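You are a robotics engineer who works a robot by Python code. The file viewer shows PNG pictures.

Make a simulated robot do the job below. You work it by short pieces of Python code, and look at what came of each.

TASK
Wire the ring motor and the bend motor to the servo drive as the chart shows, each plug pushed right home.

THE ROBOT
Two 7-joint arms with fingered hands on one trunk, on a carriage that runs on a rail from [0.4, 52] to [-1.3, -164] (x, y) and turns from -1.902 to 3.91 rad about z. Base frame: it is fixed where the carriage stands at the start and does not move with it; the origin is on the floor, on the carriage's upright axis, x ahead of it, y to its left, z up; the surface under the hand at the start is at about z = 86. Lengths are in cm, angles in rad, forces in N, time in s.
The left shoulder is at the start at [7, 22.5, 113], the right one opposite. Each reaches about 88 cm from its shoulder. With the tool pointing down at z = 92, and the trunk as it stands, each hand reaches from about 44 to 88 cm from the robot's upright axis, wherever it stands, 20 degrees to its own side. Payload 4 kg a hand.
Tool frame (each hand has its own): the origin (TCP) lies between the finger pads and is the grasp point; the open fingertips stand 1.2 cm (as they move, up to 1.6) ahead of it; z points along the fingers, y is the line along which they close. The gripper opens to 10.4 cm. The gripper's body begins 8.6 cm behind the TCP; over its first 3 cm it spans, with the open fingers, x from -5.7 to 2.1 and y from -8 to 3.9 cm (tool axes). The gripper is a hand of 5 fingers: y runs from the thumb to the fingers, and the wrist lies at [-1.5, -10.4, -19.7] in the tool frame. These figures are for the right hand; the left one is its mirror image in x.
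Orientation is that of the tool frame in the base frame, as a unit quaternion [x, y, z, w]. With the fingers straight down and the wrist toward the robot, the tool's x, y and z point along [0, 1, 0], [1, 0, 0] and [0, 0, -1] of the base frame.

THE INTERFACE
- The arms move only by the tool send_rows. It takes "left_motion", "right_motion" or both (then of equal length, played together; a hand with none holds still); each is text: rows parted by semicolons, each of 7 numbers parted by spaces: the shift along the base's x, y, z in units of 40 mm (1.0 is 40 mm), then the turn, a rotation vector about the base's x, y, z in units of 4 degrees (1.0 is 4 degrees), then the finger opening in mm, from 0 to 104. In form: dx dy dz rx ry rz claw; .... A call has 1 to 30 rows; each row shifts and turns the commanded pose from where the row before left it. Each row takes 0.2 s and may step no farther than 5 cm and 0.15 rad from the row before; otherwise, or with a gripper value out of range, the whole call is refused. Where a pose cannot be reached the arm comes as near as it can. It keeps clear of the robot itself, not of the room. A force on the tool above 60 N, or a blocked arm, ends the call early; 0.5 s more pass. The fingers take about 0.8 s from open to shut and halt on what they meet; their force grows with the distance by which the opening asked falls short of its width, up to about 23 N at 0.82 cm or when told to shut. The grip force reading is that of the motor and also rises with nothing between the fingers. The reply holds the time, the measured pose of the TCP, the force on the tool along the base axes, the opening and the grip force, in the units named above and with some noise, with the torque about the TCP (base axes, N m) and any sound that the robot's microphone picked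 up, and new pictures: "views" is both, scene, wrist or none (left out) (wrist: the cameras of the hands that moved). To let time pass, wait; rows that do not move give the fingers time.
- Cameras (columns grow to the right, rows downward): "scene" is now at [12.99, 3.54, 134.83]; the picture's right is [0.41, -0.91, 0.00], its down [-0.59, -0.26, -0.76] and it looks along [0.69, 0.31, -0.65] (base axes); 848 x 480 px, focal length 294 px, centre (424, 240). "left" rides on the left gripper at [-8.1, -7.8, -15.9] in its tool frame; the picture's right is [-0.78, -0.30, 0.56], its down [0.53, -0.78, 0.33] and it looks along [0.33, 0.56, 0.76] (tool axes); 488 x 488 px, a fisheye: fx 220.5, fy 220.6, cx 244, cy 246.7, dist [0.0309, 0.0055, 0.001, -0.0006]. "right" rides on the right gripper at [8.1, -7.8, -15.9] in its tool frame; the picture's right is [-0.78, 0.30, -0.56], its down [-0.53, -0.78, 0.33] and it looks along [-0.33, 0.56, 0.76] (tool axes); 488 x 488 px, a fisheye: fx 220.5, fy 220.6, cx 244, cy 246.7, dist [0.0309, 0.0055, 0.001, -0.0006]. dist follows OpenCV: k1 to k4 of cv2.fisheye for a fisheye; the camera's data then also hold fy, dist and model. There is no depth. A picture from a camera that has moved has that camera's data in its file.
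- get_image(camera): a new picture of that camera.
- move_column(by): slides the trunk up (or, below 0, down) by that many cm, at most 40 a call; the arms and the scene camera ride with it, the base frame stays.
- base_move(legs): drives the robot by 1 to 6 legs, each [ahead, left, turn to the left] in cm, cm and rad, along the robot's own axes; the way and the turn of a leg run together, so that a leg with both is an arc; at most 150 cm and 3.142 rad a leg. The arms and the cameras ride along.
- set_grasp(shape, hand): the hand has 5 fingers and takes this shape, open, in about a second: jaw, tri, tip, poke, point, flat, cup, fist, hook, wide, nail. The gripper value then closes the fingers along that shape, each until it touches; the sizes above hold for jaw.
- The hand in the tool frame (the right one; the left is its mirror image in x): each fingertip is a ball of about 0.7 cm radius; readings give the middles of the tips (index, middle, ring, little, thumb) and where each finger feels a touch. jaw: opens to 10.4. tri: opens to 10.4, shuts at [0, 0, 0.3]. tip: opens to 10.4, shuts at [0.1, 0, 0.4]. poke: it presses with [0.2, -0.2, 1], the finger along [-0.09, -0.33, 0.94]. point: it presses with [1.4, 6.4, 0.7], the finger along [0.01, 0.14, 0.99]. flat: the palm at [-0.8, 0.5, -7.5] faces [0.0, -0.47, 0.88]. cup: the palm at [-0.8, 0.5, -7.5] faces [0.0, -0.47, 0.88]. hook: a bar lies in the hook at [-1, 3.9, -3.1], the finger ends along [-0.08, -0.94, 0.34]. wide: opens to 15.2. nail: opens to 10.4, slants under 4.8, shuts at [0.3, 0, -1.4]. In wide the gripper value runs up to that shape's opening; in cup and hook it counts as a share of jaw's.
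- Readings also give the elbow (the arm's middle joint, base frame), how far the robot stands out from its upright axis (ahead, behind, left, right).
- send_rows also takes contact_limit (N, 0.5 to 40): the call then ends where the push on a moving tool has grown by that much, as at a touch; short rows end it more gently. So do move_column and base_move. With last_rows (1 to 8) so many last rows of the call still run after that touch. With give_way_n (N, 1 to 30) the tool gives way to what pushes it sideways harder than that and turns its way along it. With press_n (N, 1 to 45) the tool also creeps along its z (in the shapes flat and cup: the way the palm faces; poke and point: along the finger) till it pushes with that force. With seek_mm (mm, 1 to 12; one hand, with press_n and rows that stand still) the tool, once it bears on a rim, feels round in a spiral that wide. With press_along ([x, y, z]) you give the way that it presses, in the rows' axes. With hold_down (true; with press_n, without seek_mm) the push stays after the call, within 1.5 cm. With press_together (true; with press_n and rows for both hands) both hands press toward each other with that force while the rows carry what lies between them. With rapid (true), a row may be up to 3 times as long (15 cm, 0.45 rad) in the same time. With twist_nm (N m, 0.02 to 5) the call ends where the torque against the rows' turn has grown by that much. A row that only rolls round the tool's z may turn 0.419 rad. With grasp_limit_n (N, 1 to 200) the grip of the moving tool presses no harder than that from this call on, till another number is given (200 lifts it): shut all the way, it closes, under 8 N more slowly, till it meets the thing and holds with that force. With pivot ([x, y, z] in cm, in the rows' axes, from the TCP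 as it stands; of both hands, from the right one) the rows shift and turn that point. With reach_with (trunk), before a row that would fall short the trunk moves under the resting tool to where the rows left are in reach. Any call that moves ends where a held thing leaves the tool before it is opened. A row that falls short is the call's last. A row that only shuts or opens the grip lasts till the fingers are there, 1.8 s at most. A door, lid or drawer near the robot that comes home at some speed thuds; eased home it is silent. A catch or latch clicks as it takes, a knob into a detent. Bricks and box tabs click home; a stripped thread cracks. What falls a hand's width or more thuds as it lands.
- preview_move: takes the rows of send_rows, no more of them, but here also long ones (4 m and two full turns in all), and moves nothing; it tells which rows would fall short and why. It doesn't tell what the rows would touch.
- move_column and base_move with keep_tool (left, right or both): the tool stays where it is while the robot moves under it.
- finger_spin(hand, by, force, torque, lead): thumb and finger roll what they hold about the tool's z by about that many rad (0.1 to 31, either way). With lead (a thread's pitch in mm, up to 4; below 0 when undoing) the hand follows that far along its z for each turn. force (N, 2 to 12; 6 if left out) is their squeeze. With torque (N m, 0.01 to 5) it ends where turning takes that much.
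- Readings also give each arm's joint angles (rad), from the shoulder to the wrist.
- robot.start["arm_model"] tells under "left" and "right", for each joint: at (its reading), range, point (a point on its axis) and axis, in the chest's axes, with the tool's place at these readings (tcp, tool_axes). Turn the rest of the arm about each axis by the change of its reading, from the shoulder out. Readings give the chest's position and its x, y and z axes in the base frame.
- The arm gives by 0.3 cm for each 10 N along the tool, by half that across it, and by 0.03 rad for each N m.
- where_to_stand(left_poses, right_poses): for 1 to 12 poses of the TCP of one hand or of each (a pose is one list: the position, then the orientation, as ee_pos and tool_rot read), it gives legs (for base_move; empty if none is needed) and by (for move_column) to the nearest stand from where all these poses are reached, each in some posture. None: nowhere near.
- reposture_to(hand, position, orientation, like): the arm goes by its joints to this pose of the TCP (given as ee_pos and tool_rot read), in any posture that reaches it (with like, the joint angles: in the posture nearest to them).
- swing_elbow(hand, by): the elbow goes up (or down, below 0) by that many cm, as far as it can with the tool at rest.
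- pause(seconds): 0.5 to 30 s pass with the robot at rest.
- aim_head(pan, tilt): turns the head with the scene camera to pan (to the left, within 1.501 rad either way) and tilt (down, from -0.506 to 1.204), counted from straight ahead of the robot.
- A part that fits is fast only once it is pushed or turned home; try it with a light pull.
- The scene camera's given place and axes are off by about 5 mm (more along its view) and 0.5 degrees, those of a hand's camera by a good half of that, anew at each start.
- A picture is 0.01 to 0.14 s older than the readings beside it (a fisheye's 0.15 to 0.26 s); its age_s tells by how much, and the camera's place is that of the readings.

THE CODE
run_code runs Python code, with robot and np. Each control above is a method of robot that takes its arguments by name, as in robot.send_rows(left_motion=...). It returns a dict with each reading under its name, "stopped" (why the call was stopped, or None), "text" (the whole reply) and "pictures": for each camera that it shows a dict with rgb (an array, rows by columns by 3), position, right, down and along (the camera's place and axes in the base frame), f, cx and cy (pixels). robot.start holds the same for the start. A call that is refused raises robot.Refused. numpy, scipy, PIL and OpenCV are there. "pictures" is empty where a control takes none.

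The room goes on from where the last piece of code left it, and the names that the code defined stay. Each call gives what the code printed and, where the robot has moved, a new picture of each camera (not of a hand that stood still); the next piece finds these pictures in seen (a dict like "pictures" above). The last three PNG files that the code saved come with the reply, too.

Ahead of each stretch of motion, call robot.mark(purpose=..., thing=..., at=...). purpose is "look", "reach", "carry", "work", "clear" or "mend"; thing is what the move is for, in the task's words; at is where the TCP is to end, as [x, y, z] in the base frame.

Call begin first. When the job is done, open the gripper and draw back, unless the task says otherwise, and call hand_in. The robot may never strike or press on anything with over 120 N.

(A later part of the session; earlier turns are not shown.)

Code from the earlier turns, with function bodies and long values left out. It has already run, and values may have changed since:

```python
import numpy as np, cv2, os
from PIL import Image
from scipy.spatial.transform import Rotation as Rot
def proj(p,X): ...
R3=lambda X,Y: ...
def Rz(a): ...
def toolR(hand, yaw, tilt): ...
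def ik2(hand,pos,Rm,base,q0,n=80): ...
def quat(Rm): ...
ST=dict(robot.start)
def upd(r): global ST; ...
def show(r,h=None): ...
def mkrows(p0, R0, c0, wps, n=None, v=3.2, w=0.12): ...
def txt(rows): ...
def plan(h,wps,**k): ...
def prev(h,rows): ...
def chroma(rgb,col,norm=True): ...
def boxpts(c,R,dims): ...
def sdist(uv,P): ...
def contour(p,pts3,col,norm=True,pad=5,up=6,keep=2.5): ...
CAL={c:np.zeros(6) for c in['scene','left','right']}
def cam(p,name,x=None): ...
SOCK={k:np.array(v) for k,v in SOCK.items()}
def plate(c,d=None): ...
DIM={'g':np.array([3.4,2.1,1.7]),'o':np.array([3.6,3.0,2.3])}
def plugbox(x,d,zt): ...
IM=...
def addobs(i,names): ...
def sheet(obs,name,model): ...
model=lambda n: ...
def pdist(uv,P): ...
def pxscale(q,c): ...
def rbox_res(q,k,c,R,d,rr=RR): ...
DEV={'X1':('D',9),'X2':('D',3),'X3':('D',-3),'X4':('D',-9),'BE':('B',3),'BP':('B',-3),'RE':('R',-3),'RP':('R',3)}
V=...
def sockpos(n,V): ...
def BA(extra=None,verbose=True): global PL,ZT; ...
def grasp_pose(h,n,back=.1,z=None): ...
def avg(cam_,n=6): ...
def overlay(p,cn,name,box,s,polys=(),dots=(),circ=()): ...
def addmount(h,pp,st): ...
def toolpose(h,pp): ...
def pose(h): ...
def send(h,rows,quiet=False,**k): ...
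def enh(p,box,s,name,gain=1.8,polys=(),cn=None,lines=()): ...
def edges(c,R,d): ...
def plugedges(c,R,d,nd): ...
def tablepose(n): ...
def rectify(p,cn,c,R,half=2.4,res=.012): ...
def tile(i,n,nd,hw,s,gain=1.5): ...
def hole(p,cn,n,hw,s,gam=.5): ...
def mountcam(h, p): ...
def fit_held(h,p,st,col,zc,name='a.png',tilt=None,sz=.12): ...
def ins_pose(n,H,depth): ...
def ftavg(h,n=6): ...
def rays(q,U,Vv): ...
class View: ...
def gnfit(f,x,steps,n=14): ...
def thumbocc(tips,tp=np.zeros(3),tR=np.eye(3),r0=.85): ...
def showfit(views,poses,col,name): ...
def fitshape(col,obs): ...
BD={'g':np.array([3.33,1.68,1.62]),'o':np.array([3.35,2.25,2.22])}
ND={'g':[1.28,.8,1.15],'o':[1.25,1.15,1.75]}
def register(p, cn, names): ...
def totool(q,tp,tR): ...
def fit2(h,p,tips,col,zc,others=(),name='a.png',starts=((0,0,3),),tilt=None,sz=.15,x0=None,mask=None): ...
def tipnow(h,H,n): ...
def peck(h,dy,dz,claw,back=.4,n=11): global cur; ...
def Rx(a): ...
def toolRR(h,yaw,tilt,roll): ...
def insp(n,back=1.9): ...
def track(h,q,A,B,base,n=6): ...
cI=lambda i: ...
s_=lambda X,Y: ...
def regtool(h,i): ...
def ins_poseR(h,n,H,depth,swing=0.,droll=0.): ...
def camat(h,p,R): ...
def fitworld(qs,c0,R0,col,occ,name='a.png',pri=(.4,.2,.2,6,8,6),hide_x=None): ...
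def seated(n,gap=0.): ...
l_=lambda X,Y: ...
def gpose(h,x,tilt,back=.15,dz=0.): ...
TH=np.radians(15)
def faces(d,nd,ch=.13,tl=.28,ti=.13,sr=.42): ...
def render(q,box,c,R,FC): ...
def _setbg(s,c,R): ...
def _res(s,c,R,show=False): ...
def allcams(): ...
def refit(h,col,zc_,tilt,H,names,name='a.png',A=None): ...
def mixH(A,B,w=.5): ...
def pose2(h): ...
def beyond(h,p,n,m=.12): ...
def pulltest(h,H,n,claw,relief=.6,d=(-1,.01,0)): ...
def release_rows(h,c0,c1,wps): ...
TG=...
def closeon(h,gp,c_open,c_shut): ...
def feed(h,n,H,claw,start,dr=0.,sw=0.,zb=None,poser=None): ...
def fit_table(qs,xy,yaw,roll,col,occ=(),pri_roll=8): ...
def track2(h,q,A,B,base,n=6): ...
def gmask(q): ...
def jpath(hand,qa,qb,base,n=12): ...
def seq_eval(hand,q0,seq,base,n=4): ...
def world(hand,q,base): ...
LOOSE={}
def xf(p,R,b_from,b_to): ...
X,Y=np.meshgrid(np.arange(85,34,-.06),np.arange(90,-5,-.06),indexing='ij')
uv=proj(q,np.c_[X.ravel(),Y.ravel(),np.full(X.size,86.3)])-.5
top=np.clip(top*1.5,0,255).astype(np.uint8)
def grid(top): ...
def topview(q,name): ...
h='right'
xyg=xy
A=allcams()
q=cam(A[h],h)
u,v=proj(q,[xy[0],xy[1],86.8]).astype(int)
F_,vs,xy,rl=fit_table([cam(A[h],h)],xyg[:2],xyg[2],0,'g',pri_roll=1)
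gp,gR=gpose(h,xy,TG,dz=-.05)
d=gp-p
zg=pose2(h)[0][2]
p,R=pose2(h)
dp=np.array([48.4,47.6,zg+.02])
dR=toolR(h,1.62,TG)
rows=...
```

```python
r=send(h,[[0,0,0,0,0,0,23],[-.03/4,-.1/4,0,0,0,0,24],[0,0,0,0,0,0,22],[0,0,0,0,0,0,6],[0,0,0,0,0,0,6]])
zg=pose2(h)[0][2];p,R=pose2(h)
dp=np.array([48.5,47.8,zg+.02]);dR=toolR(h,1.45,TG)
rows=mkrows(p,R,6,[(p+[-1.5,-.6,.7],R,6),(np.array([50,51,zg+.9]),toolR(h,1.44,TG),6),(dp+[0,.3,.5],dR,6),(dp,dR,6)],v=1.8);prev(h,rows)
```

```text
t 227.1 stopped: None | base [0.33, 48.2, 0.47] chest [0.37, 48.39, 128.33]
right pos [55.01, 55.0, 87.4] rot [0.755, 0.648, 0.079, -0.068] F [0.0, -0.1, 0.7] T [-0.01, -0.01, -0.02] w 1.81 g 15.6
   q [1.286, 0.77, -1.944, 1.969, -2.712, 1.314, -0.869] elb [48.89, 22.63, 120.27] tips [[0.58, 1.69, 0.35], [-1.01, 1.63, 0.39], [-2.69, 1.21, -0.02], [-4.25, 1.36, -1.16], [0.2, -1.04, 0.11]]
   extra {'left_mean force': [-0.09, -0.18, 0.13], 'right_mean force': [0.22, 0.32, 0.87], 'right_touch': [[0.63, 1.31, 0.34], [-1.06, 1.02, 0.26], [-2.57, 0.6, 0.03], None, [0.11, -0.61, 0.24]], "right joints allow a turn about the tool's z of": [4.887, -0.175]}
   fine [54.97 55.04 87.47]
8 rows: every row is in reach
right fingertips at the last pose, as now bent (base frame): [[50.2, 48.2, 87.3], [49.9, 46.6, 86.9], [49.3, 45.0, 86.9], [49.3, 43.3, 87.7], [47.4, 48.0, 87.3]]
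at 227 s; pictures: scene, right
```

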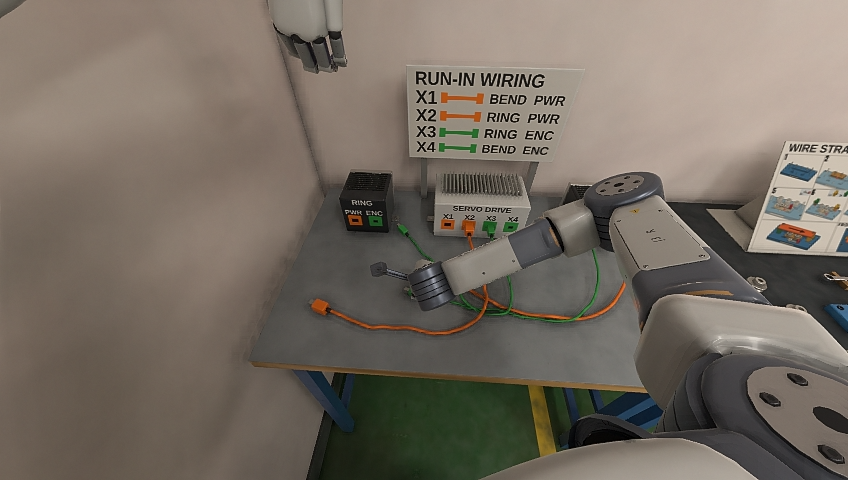

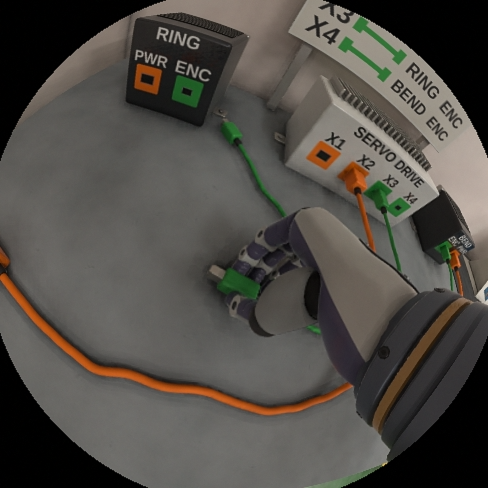

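```python
robot.mark(purpose='carry',thing='green plug for X4, out from under the orange lead',at=dp.tolist())
r=send(h,rows)
A=allcams();topview(cam(A['scene'],'scene'),'a.png')
enh(A[h],(120,180,420,440),4,'b.png',gain=1.6)
```

```text
t 229.2 stopped: None | base [0.32, 48.21, 0.47] chest [0.49, 48.34, 128.26]
right pos [48.35, 47.74, 87.39] rot [0.746, 0.658, 0.078, -0.071] F [-0.5, 1.6, -0.2] T [0.05, -0.03, 0.0] w 1.78 g 16.0
   q [1.511, 0.845, -2.372, 2.243, -2.857, 1.316, -0.579] elb [49.07, 20.56, 125.07] tips [[0.52, 1.86, 0.47], [-1.01, 1.63, 0.39], [-2.81, 1.15, 0.01], [-4.25, 1.36, -1.16], [0.18, -1.05, 0.17]]
   extra {'right_touch': [[0.65, 1.34, 0.44], [-0.98, 1.14, 0.36], [-2.63, 0.56, 0.06], None, [0.02, -0.49, 0.22]], "right joints allow a turn about the tool's z of": [4.538, 0.0]}
   fine [48.34 47.76 87.48]
at 229 s; pictures: scene, right, a.png, b.png
```

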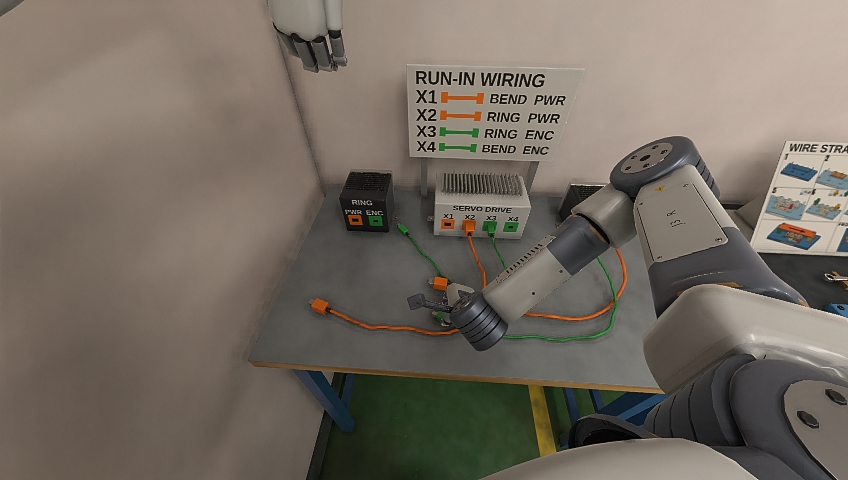

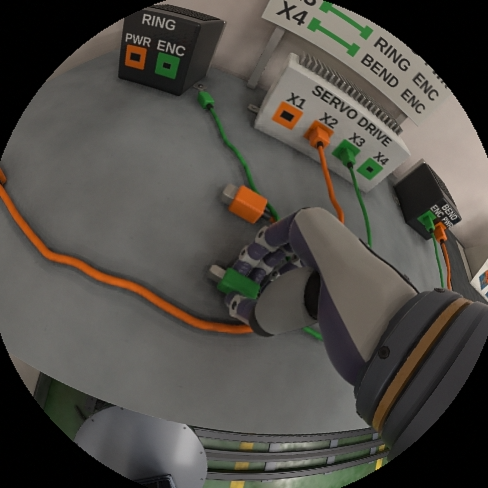

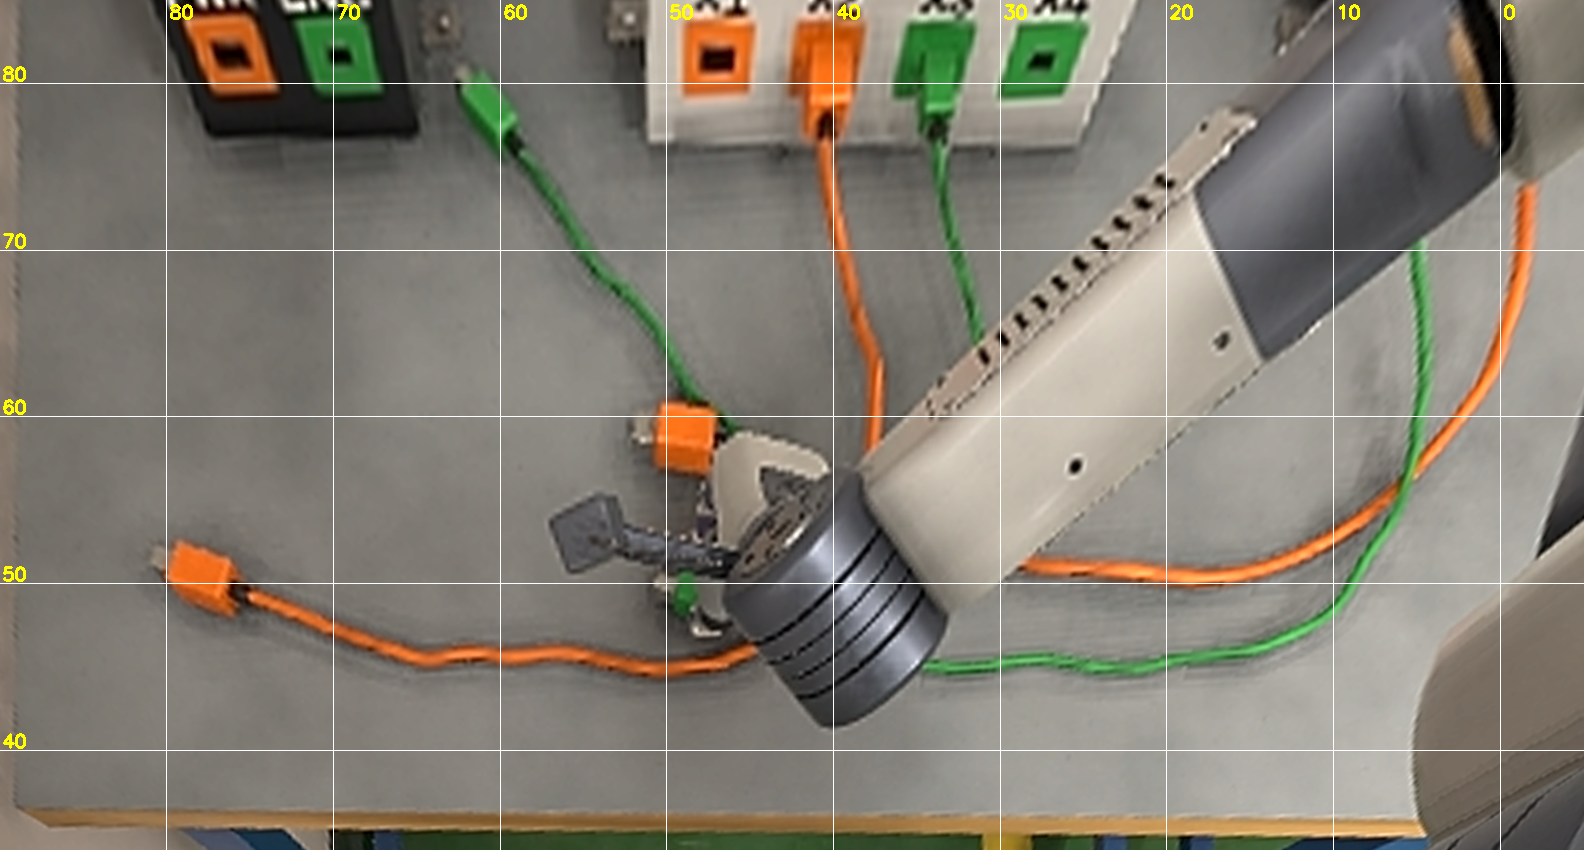

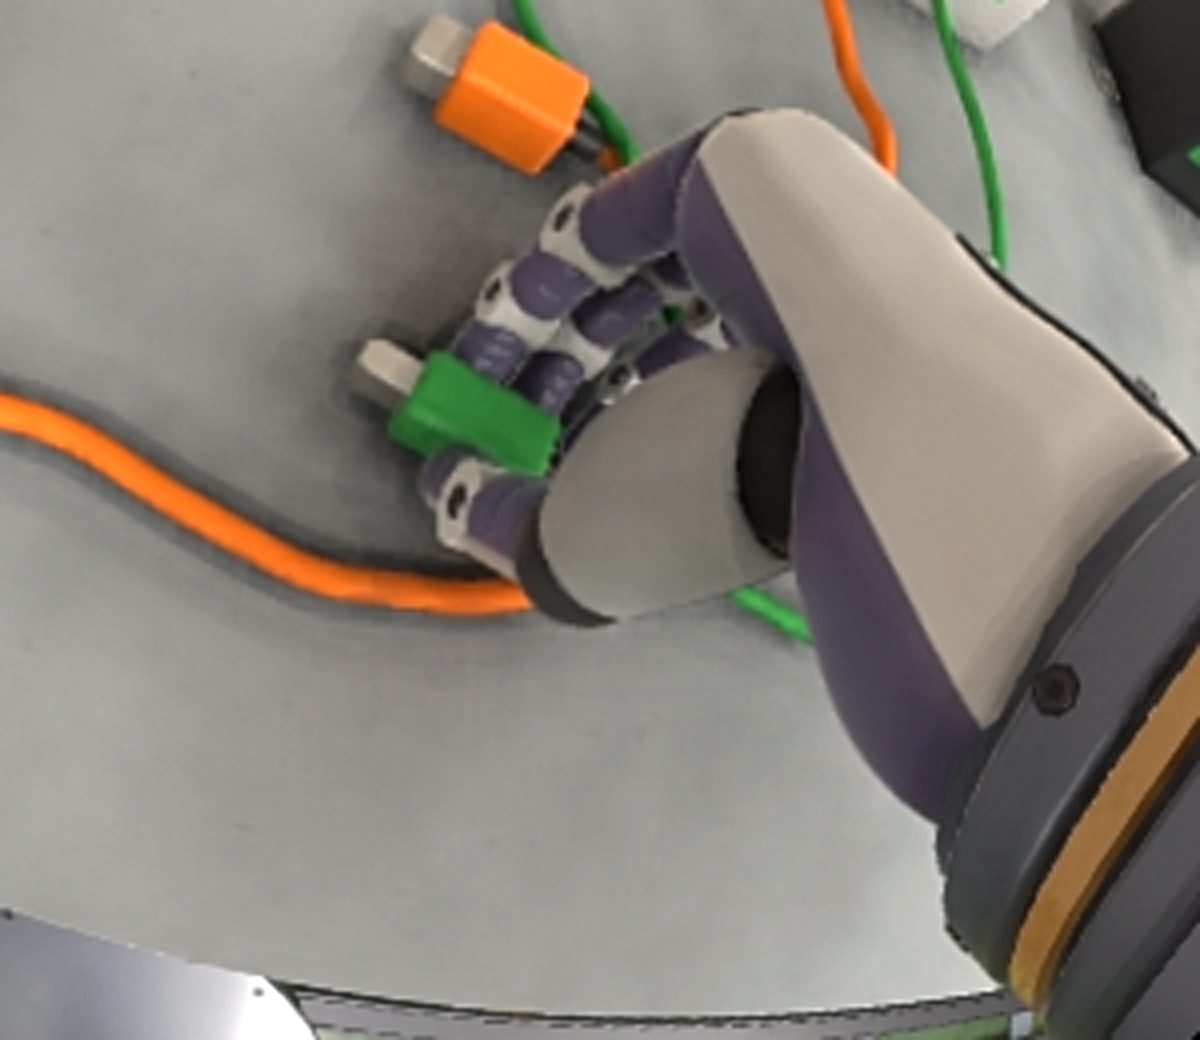

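```python
F_,vs,xyo,rl=fit_table([cI('r17'),cI('s17'),cam(A['left'],'left')],LOOSE['o2L'][:2],1.25,0,'o',pri_roll=2)
gp,gR=gpose(h,xyo,TH,back=.25);print(gp)
p,R=pose(h)
rows=np.vstack([[[0,0,0,0,0,0,17],[0,0,0,0,0,0,24]],mkrows(p,R,24,[(p+[.3,.6,3.2],R,27),(np.array([50,62,94.5]),toolR(h,1.33,TH),42),(gp+[0,-1,4.5],gR,42),(gp+[0,0,1.3],gR,42)],v=3.2)]);prev(h,rows)
robot.mark(purpose='clear',thing='green plug for X4',at=(p+[.3,.6,3.2]).tolist())
r=send(h,rows[:4],quiet=True)
robot.mark(purpose='reach',thing='orange plug for RING PWR',at=gp.tolist())
r=send(h,rows[4:])
A=allcams();topview(cam(A['scene'],'scene'),'b.png');q=cam(A[h],h);u,v=proj(q,[xyo[0],xyo[1],87]).astype(int)
enh(A[h],(u-55,v-55,u+55,v+55),7,'a.png',gain=1.7,cn=h,lines=plugedges(np.array([xyo[0],xyo[1],87.03]),Rz(xyo[2]),DIM['o']-.06,ND['o']))
```

```text
c [49.83 77.39 87.06] yaw 1.252 pitch -1.5 roll -1.4 +- [0.01 0.35 0.66] cost 172.2 30.2
[49.75 77.15 87.57]
16 rows: every row is in reach
right fingertips at the last pose, as now bent (base frame): [[51.8, 77.2, 88.6], [51.1, 75.8, 88.2], [50.1, 74.3, 88.1], [49.9, 72.6, 88.9], [49.0, 77.6, 88.7]]
t 233.6 stopped: None | base [0.32, 48.2, 0.47] chest [0.5, 48.34, 128.29]
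right pos [49.94, 77.28, 88.81] rot [0.804, 0.58, 0.107, -0.076] F [-0.2, -0.1, -0.4] T [0.0, 0.01, 0.0] w 4.16 g 0.1
   q [1.342, 0.07, -1.927, 1.452, -2.416, 1.482, -0.641] elb [46.7, 45.8, 119.96] tips [[0.64, 2.77, 0.4], [-1.06, 2.79, 0.41], [-2.83, 2.8, 0.01], [-4.3, 3.12, -1.23], [0.0, -2.85, 0.28]]
   extra {"right joints allow a turn about the tool's z of": [4.887, -0.873]}
   fine [49.8  77.22 88.85]
at 234 s; pictures: scene, right, b.png, a.png
```

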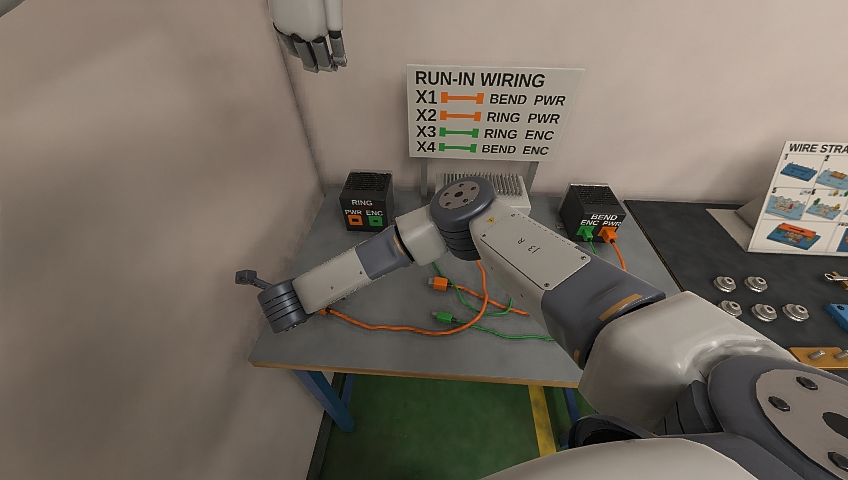

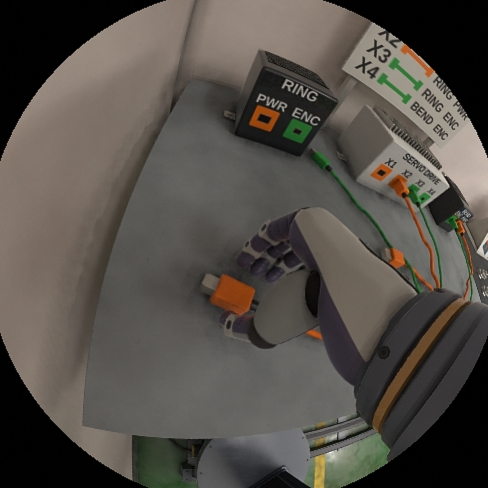

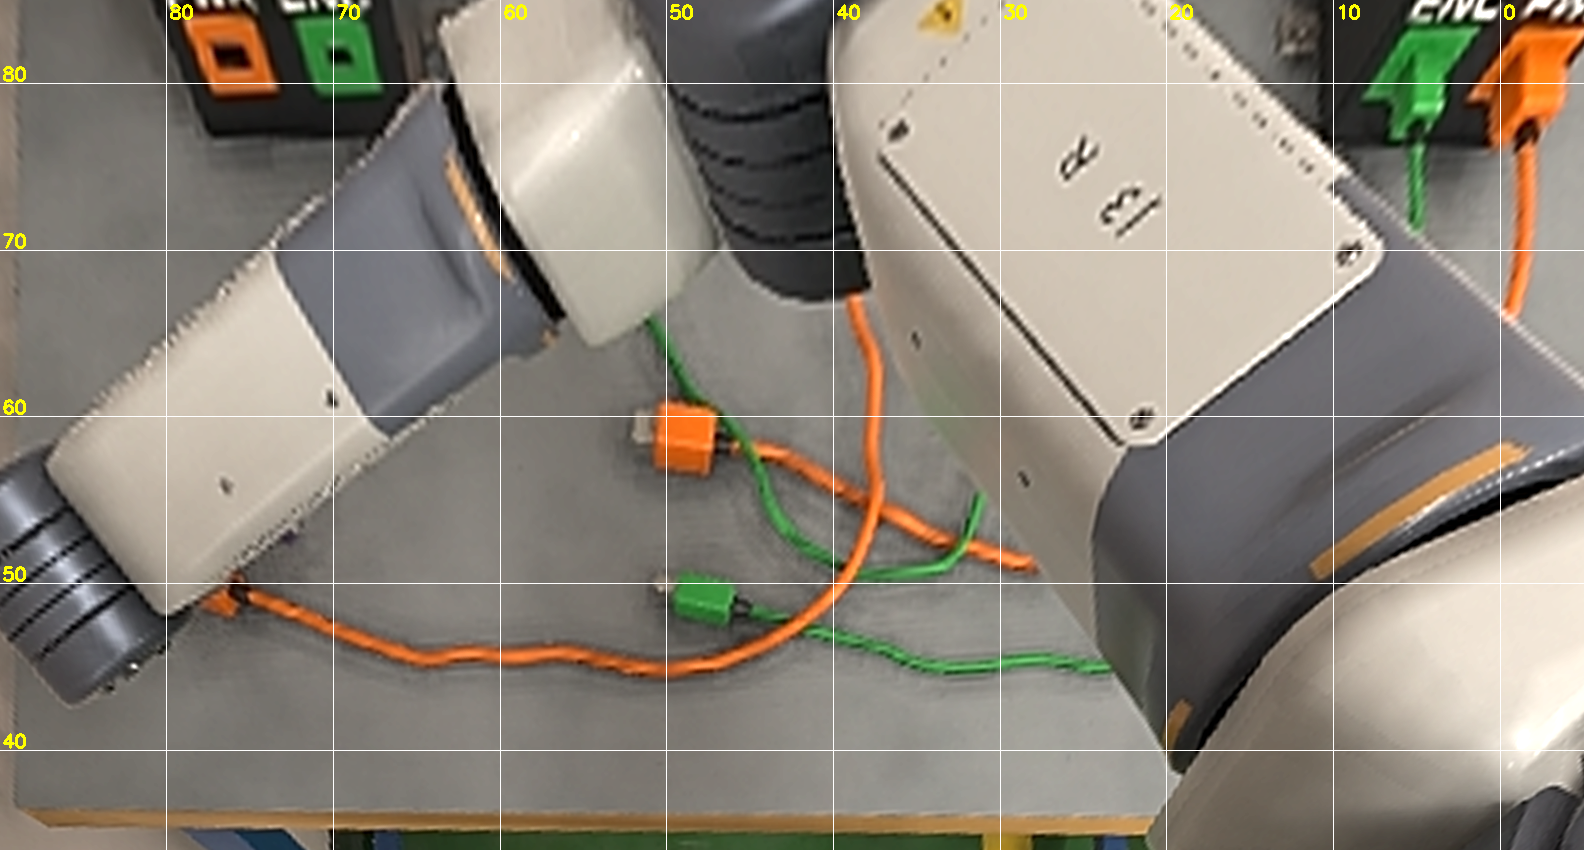

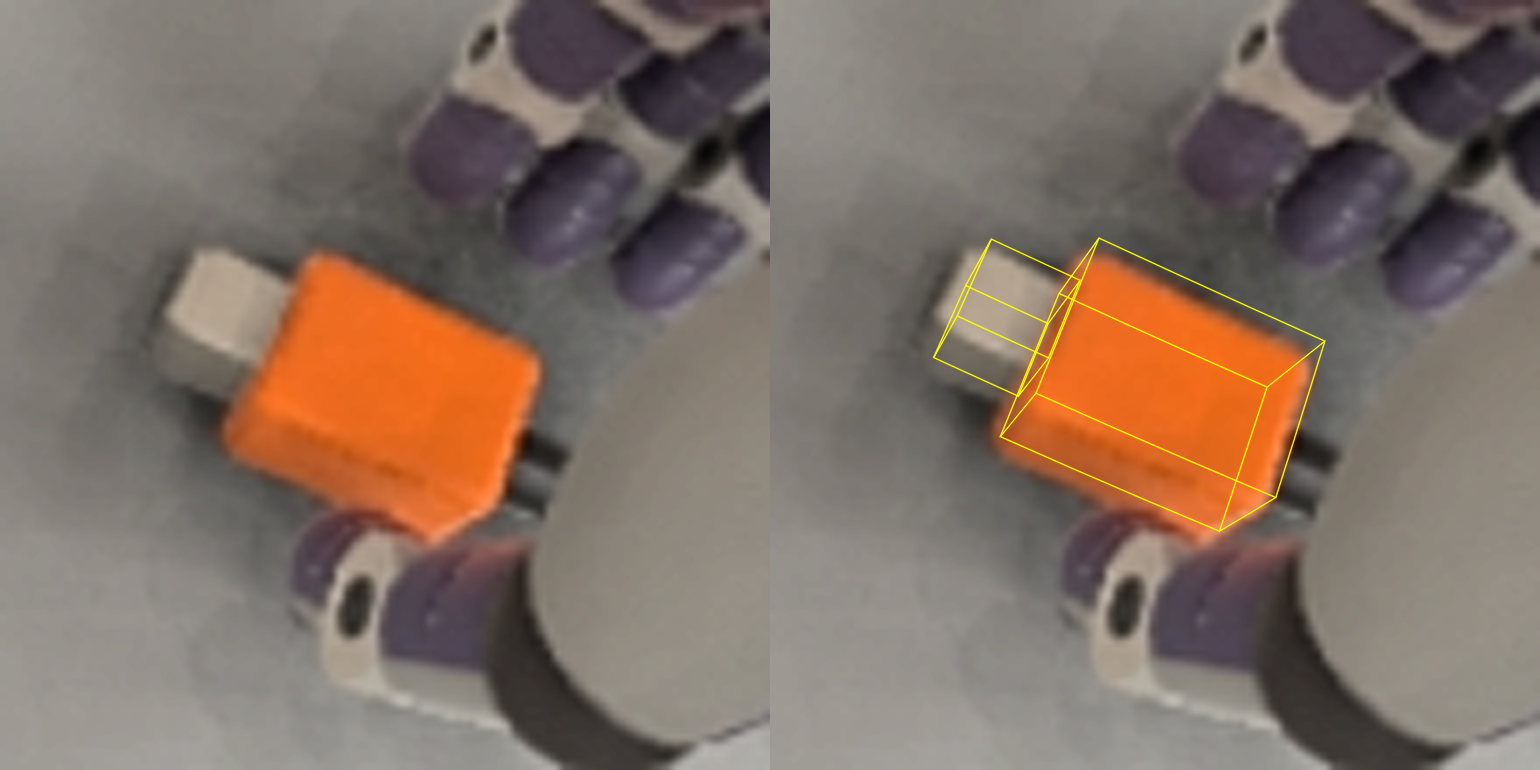

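```python
IM['r19']=('right',A['right']);addobs('r19','RE RP X1');BA(verbose=False);print(CAL['right'],V['nr19'])
F_,vs,xy,rl=fit_table([cam(A[h],h)],xyo[:2],xyo[2],0,'o',pri_roll=1)
gp,gR=gpose(h,xy,TH,back=.25)
def closeon2(h,gp,c_open,c_shut):
    p,R=pose2(h);d=gp-p
    r=send(h,[np.r_[d[:2]*.7/4,d[2]*.5/4,0,0,0,c_open],np.r_[d[:2]*.3/4,d[2]*.35/4,0,0,0,c_open],[0,0,d[2]*.15/4,0,0,0,c_open-3],[0,0,0,0,0,0,c_open-8],[0,0,0,0,0,0,c_shut],[0,0,0,0,0,0,c_shut]])
    assert r[h+'_grip_force']>14
    return pose2(h)[0][2]
zg=closeon2(h,gp,42,11);print(gp,zg)
p,R=pose(h)
vp=np.array([69.0,SOCK['RP'][1]-.75,92.3]);vR=toolRR(h,0,TH,np.radians(86))
wps=[(p+[-.2,-.6,3.5],R,9),(np.array([48,70,100.]),toolRR(h,1.15,TH,np.radians(10)),9),(np.array([48,64,110.5]),toolRR(h,.95,TH,np.radians(28)),9),(np.array([55,69,112.]),toolRR(h,.65,TH,np.radians(48)),9),(np.array([62.5,76,107.]),toolRR(h,.35,TH,np.radians(66)),9),(np.array([67,75,98.]),toolRR(h,.1,TH,np.radians(80)),9),(vp,vR,9)]
rows=plan(h,wps,v=3.3,w=.125);prev(h,rows)
```

```text
it 7 cost 1579.280876250516 9502
[-0.08 -0.01  0.44  0.19  0.08 -0.16] [-0.02 -0.04 -0.    0.04 -0.01 -0.03]
c [49.65 77.6  87.12] yaw 1.241 pitch -0.2 roll -0.0 +- [0.01 0.32 0.5 ] cost 177.0 26.9
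t 235.8 stopped: None | base [0.33, 48.2, 0.47] chest [0.5, 48.33, 128.29]
right pos [49.67, 77.39, 87.6] rot [0.804, 0.58, 0.108, -0.076] F [0.2, -0.6, 0.4] T [-0.01, -0.05, -0.02] w 2.15 g 22.8
   q [1.323, 0.058, -1.939, 1.429, -2.429, 1.47, -0.632] elb [46.09, 46.18, 119.17] tips [[0.6, 1.98, 0.35], [-1.16, 1.94, 0.37], [-2.84, 1.6, 0.02], [-4.25, 1.68, -1.23], [0.05, -1.36, 0.22]]
   extra {'left_mean force': [-0.21, -0.17, 0.24], 'right_mean force': [0.28, 0.29, 0.38], 'right_touch': [[0.61, 1.69, 0.38], [-1.04, 1.58, 0.29], None, None, [0.02, -0.77, 0.25]], "right joints allow a turn about the tool's z of": [4.887, -0.873]}
   fine [49.58 77.21 87.7 ]
[49.57 77.36 87.57] 87.65044921312969
23 rows: every row is in reach
right fingertips at the last pose, as now bent (base frame): [[69.8, 73.8, 90.2], [68.0, 74.2, 90.3], [66.3, 74.3, 90.7], [64.5, 73.5, 90.5], [69.1, 74.0, 93.5]]
at 236 s; pictures: scene, right
```

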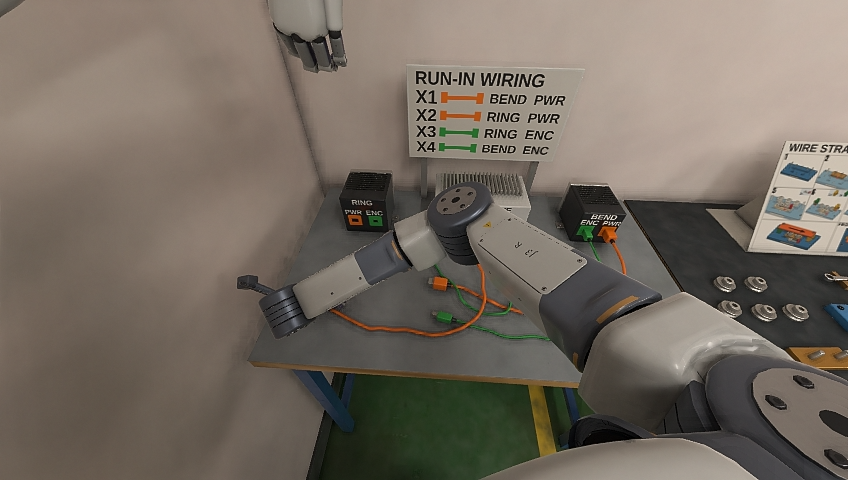

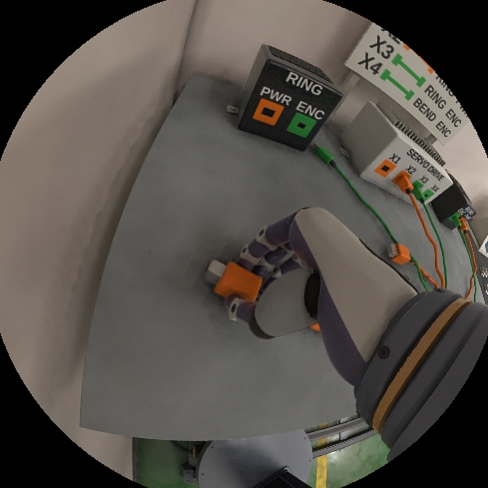

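```python
robot.mark(purpose='carry',thing='orange plug to RING PWR',at=[75.0,73.8,91.2])
r=send(h,rows)
A=allcams();topview(cam(A['scene'],'scene'),'a.png')
enh(A[h],(0,0,488,488),2,'b.png',gain=1.5)
```

```text
t 240.9 stopped: None | base [0.32, 48.2, 0.47] chest [0.52, 48.33, 128.29]
right pos [69.07, 73.79, 92.21] rot [0.725, -0.086, 0.094, -0.677] F [0.2, 0.1, -0.8] T [-0.02, 0.0, 0.02] w 2.11 g 22.4
   q [0.941, 0.524, -1.215, 1.176, -1.751, 0.555, -0.45] elb [46.07, 28.98, 110.61] tips [[0.66, 2.01, 0.43], [-1.05, 1.86, 0.28], [-2.82, 1.59, -0.01], [-4.25, 1.68, -1.23], [0.05, -1.36, 0.22]]
   extra {'right_touch': [[0.67, 1.66, 0.43], [-0.97, 1.5, 0.35], None, None, [0.02, -0.86, 0.13]], "right joints allow a turn about the tool's z of": [1.047, -0.698]}
   fine [68.99 73.51 92.29]
at 241 s; pictures: scene, right, a.png, b.png
```

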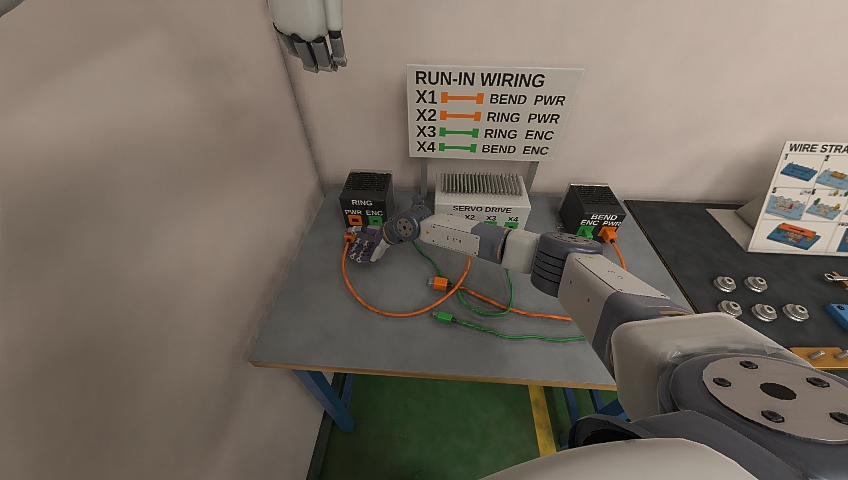

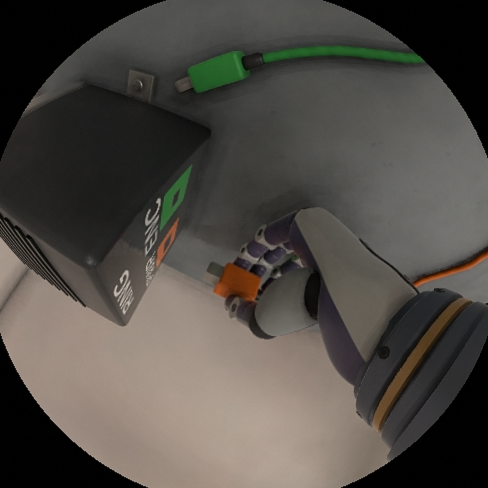

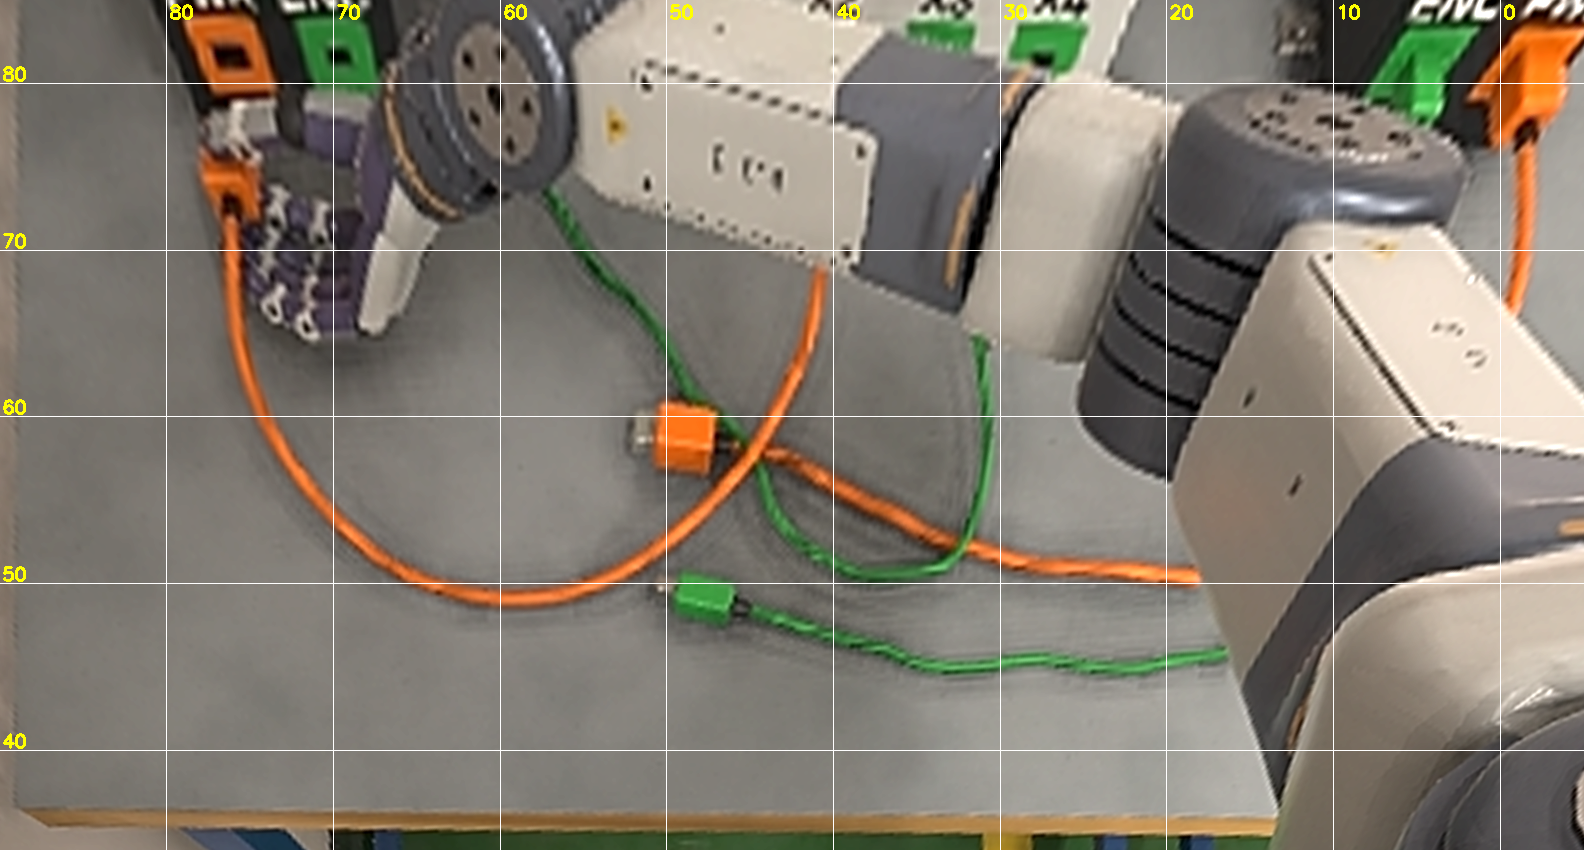

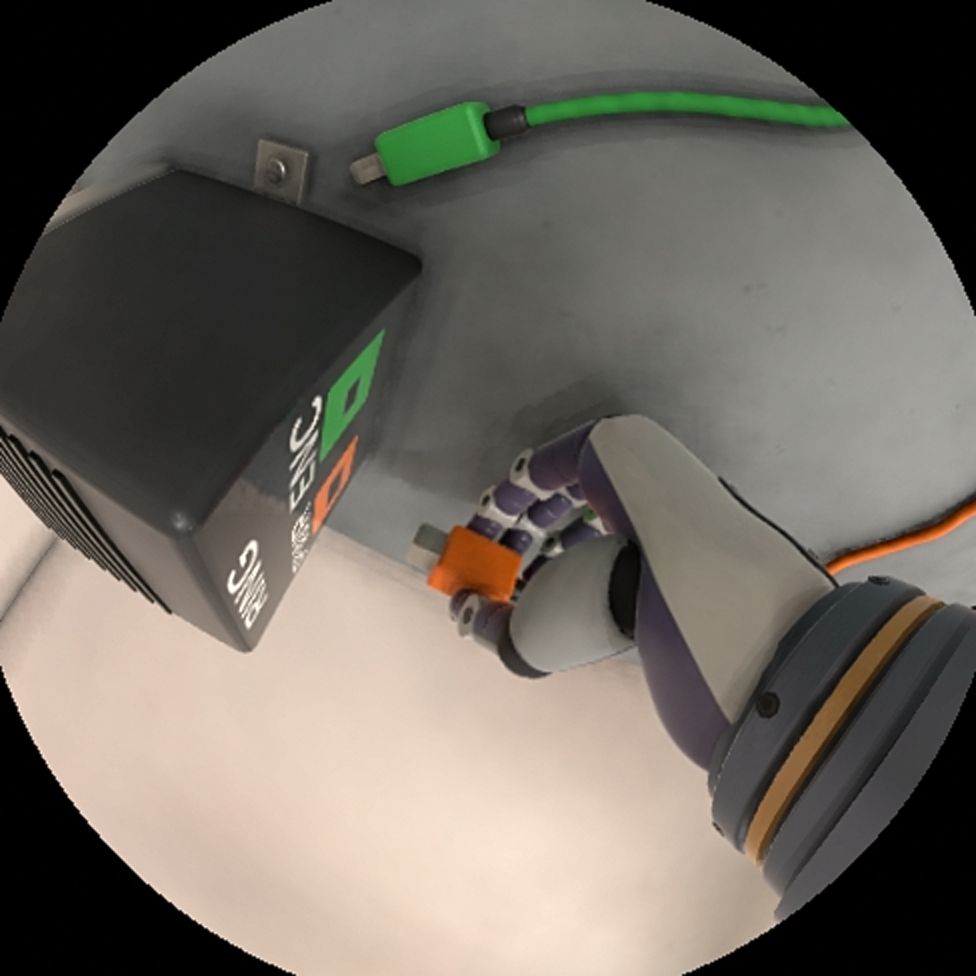

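```python
IM['r20']=('right',A['right']);IM['s20']=('scene',A['scene']);IM['l20']=('left',A['left'])
addobs('r20','RE RP');addobs('s20','RP');addobs('l20','RP')
S0={k:v.copy() for k,v in SOCK.items()};BA(verbose=False);print(CAL['right'],V['nr20'],V['ns20'],V['nl20'],{k:SOCK[k] for k in('X4','RE','RP')},V[DEV['RP'][0]])
H=fit2(h,A[h],ST['right_fingertips'],'o',zg-85.93-1.11,others=[cI('s20'),cI('l20')],name='a.png',starts=((0,0,3),(3,0,-3)),tilt=TH)
rt=regtool(h,'r20');print(rt[0],pose(h)[0],ST['right_ee_pos']);print(tipnow(h,H,'RP'),rt[0]+rt[1]@H[2]-SOCK['RP'])
pe,Re=ins_poseR(h,'RP',H,1.3,0,np.radians(-1.));print(pe,camat(h,pe,Re),Rot.from_matrix(Re@toolR(h,0,TH).T).as_euler('xyz',degrees=True))
```

```text
it 3 cost 1598.3229103187268 9687
[-0.07 -0.05  0.42  0.15  0.09 -0.18] [-0.   -0.02 -0.01  0.01  0.01 -0.01] [-0.02  0.01 -0.   -0.01 -0.01 -0.  ] [ 0.01  0.02  0.   -0.04  0.03  0.01] {'X4': array([76.35, 29.3 , 90.88]), 'RE': array([76.69, 68.38, 90.85]), 'RP': array([76.72, 74.39, 90.85])} [76.71 71.38 90.85 -0.01]
x [ 0.2  -0.1   0.07  6.45  1.05 -0.47] +- [0.01 0.02 0.02 0.6  0.48 0.36] cost 220.4 centre [ 0.4  -0.39 -0.54] tip [ 3.33 -0.41 -0.59]
x [ 0.2  -0.1   0.08  6.51  1.01 -0.44] +- [0.01 0.02 0.03 0.6  0.49 0.36] cost 221.2 centre [ 0.4  -0.39 -0.53] tip [ 3.33 -0.41 -0.59]
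[69.   73.49 92.28] [68.99 73.51 92.29] [69.07, 73.79, 92.21]
(array([-4.41, -0.3 ,  0.99]), array([92.55,  0.38,  1.27])) [-4.4  -0.32  0.98]
[74.68 73.92 91.3 ] [ 77.92  57.55 101.33] [82.56 -0.55 -1.32]
at 241 s; pictures: a.png
```

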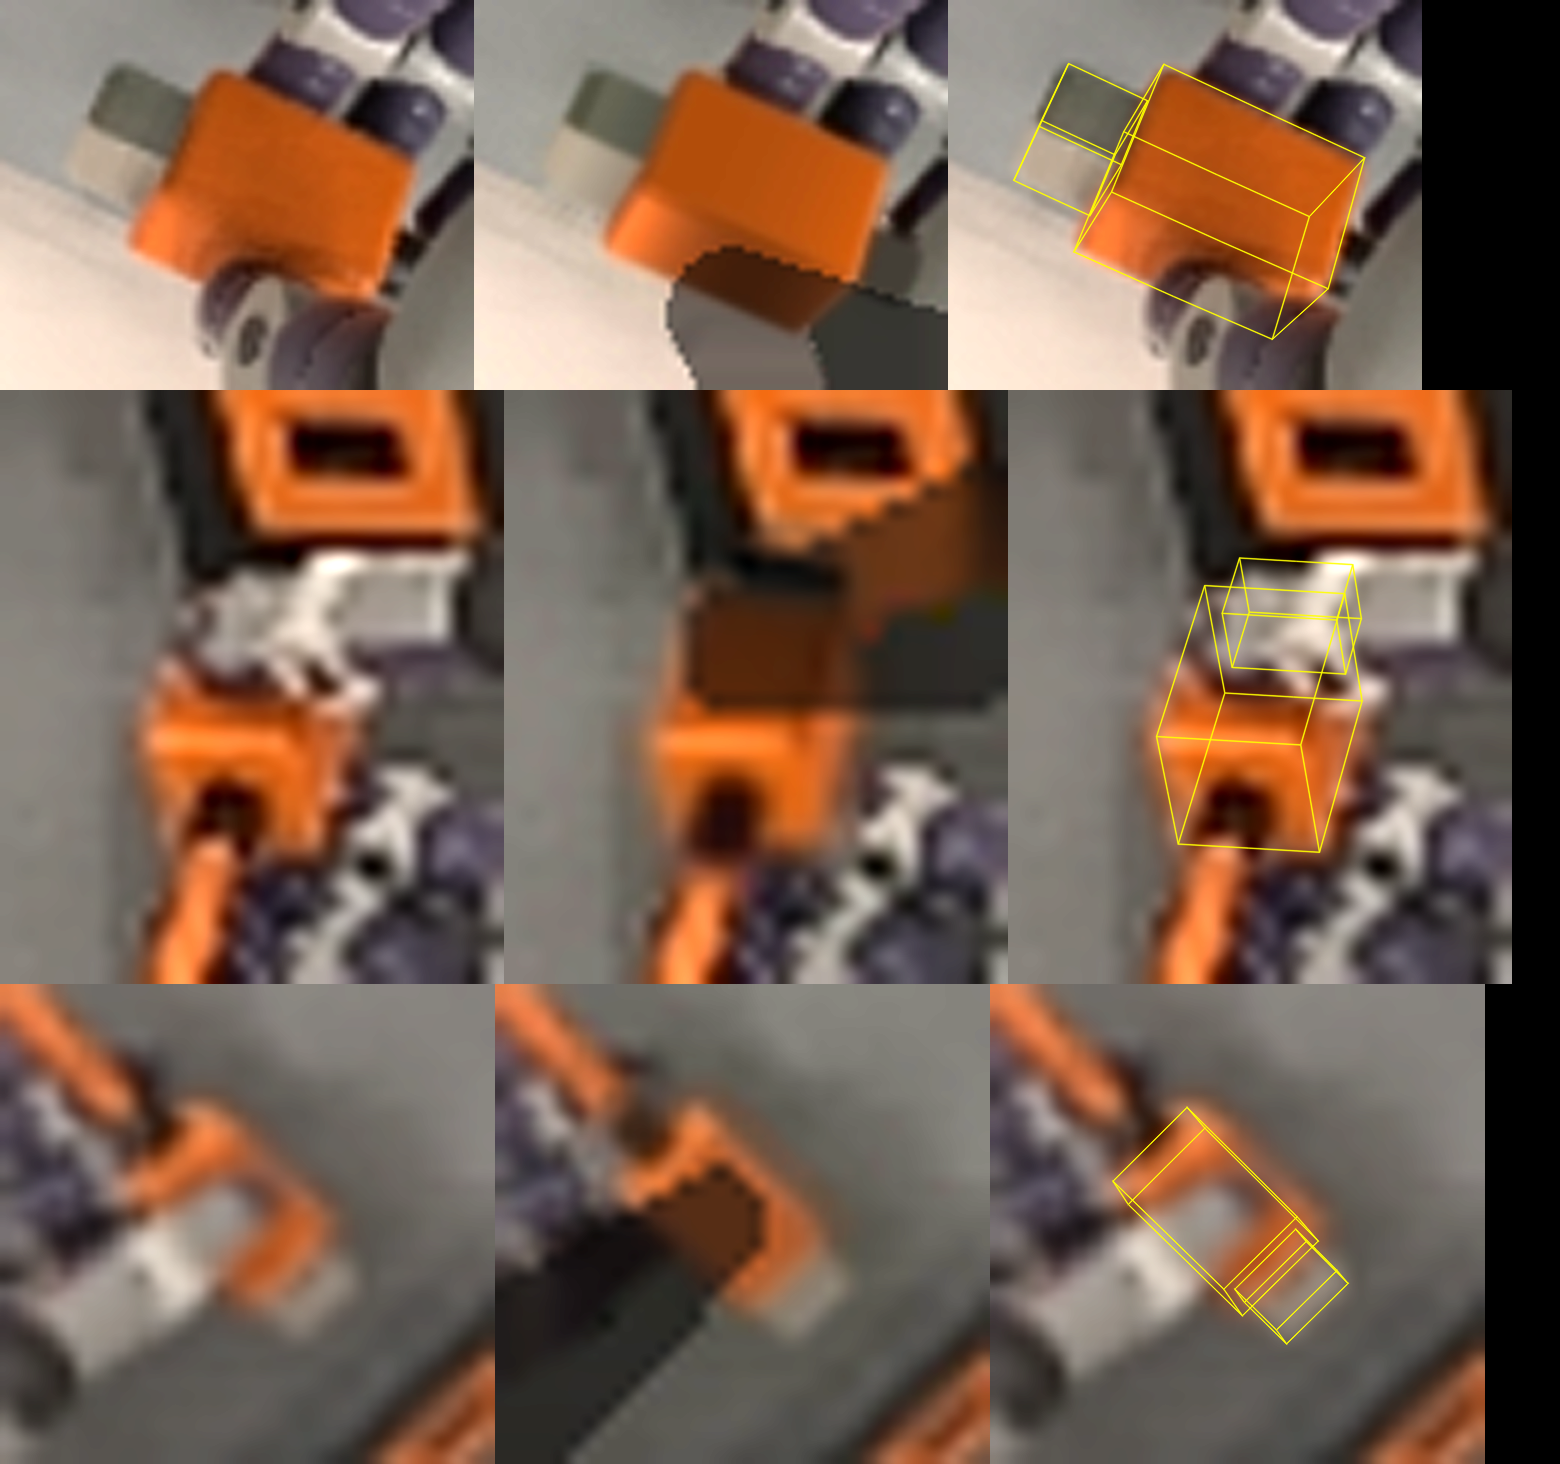

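```python
def front(h,n,H,claw,start,dr,zb=np.zeros(3),d=-.6):
    p,R=start;ps=lambda d:ins_poseR(h,n,H,d,0,np.radians(dr));d0=(p+R@H[2]-SOCK[n])[0]
    p1,R1=ps(max(-1.7,(d0+d)/2));p2,R2=ps(d)
    r=send(h,mkrows(p,R,claw,[(p1+zb+[0,0,.08],R1,claw),(p2+zb,R2,claw)],v=1.1,w=.06),quiet=True)
    t=pose(h);print('F',r[h+'_ft_force'],r[h+'_torque'],r['stopped'])
    print('tip by picture pose',t[0]+t[1]@H[2]-SOCK[n],'by reading',np.array(r[h+'_ee_pos'])+t[1]@H[2]-SOCK[n],Rot.from_matrix(t[1]@H[1]).as_euler('xyz',degrees=True))
def viscorr(h,n,H,col,regs,name='a.png'):
    A=allcams();qs=[register(A[c],c,nm.split())[0] if nm else cam(A[c],c) for c,nm in regs.items()]
    tp,tR=pose2(h);tips=np.array(ST[h+'_fingertips'])
    c_,R_=fitworld(qs,tp+tR@H[0],tR@H[1],col,thumbocc(tips,tp,tR),name,pri=(.08,.15,.1,.7,.7,.7))
    e=c_+R_[:,0]*(BD[col][0]/2+ND[col][0])-SOCK[n];print('tip by pictures',e);return e,A
front(h,'RP',H,9,rt,-.7)
e,A=viscorr(h,'RP',H,'o',{'scene':'X4','left':''})
```

```text
F [0.7, -0.6, -0.3] [-0.02, -0.02, -0.01] None
tip by picture pose [-0.69  0.25 -0.13] by reading [-0.7   0.18 -0.15] [89.19  0.09 -0.44]
x [ 0.03 -0.13 -0.03 -0.07 -0.   -0.04] +- [0.05 0.04 0.06 0.68 0.66 0.6 ]
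tip by pictures [-0.66  0.08 -0.17]
at 243 s; pictures: scene, right, a.png
```

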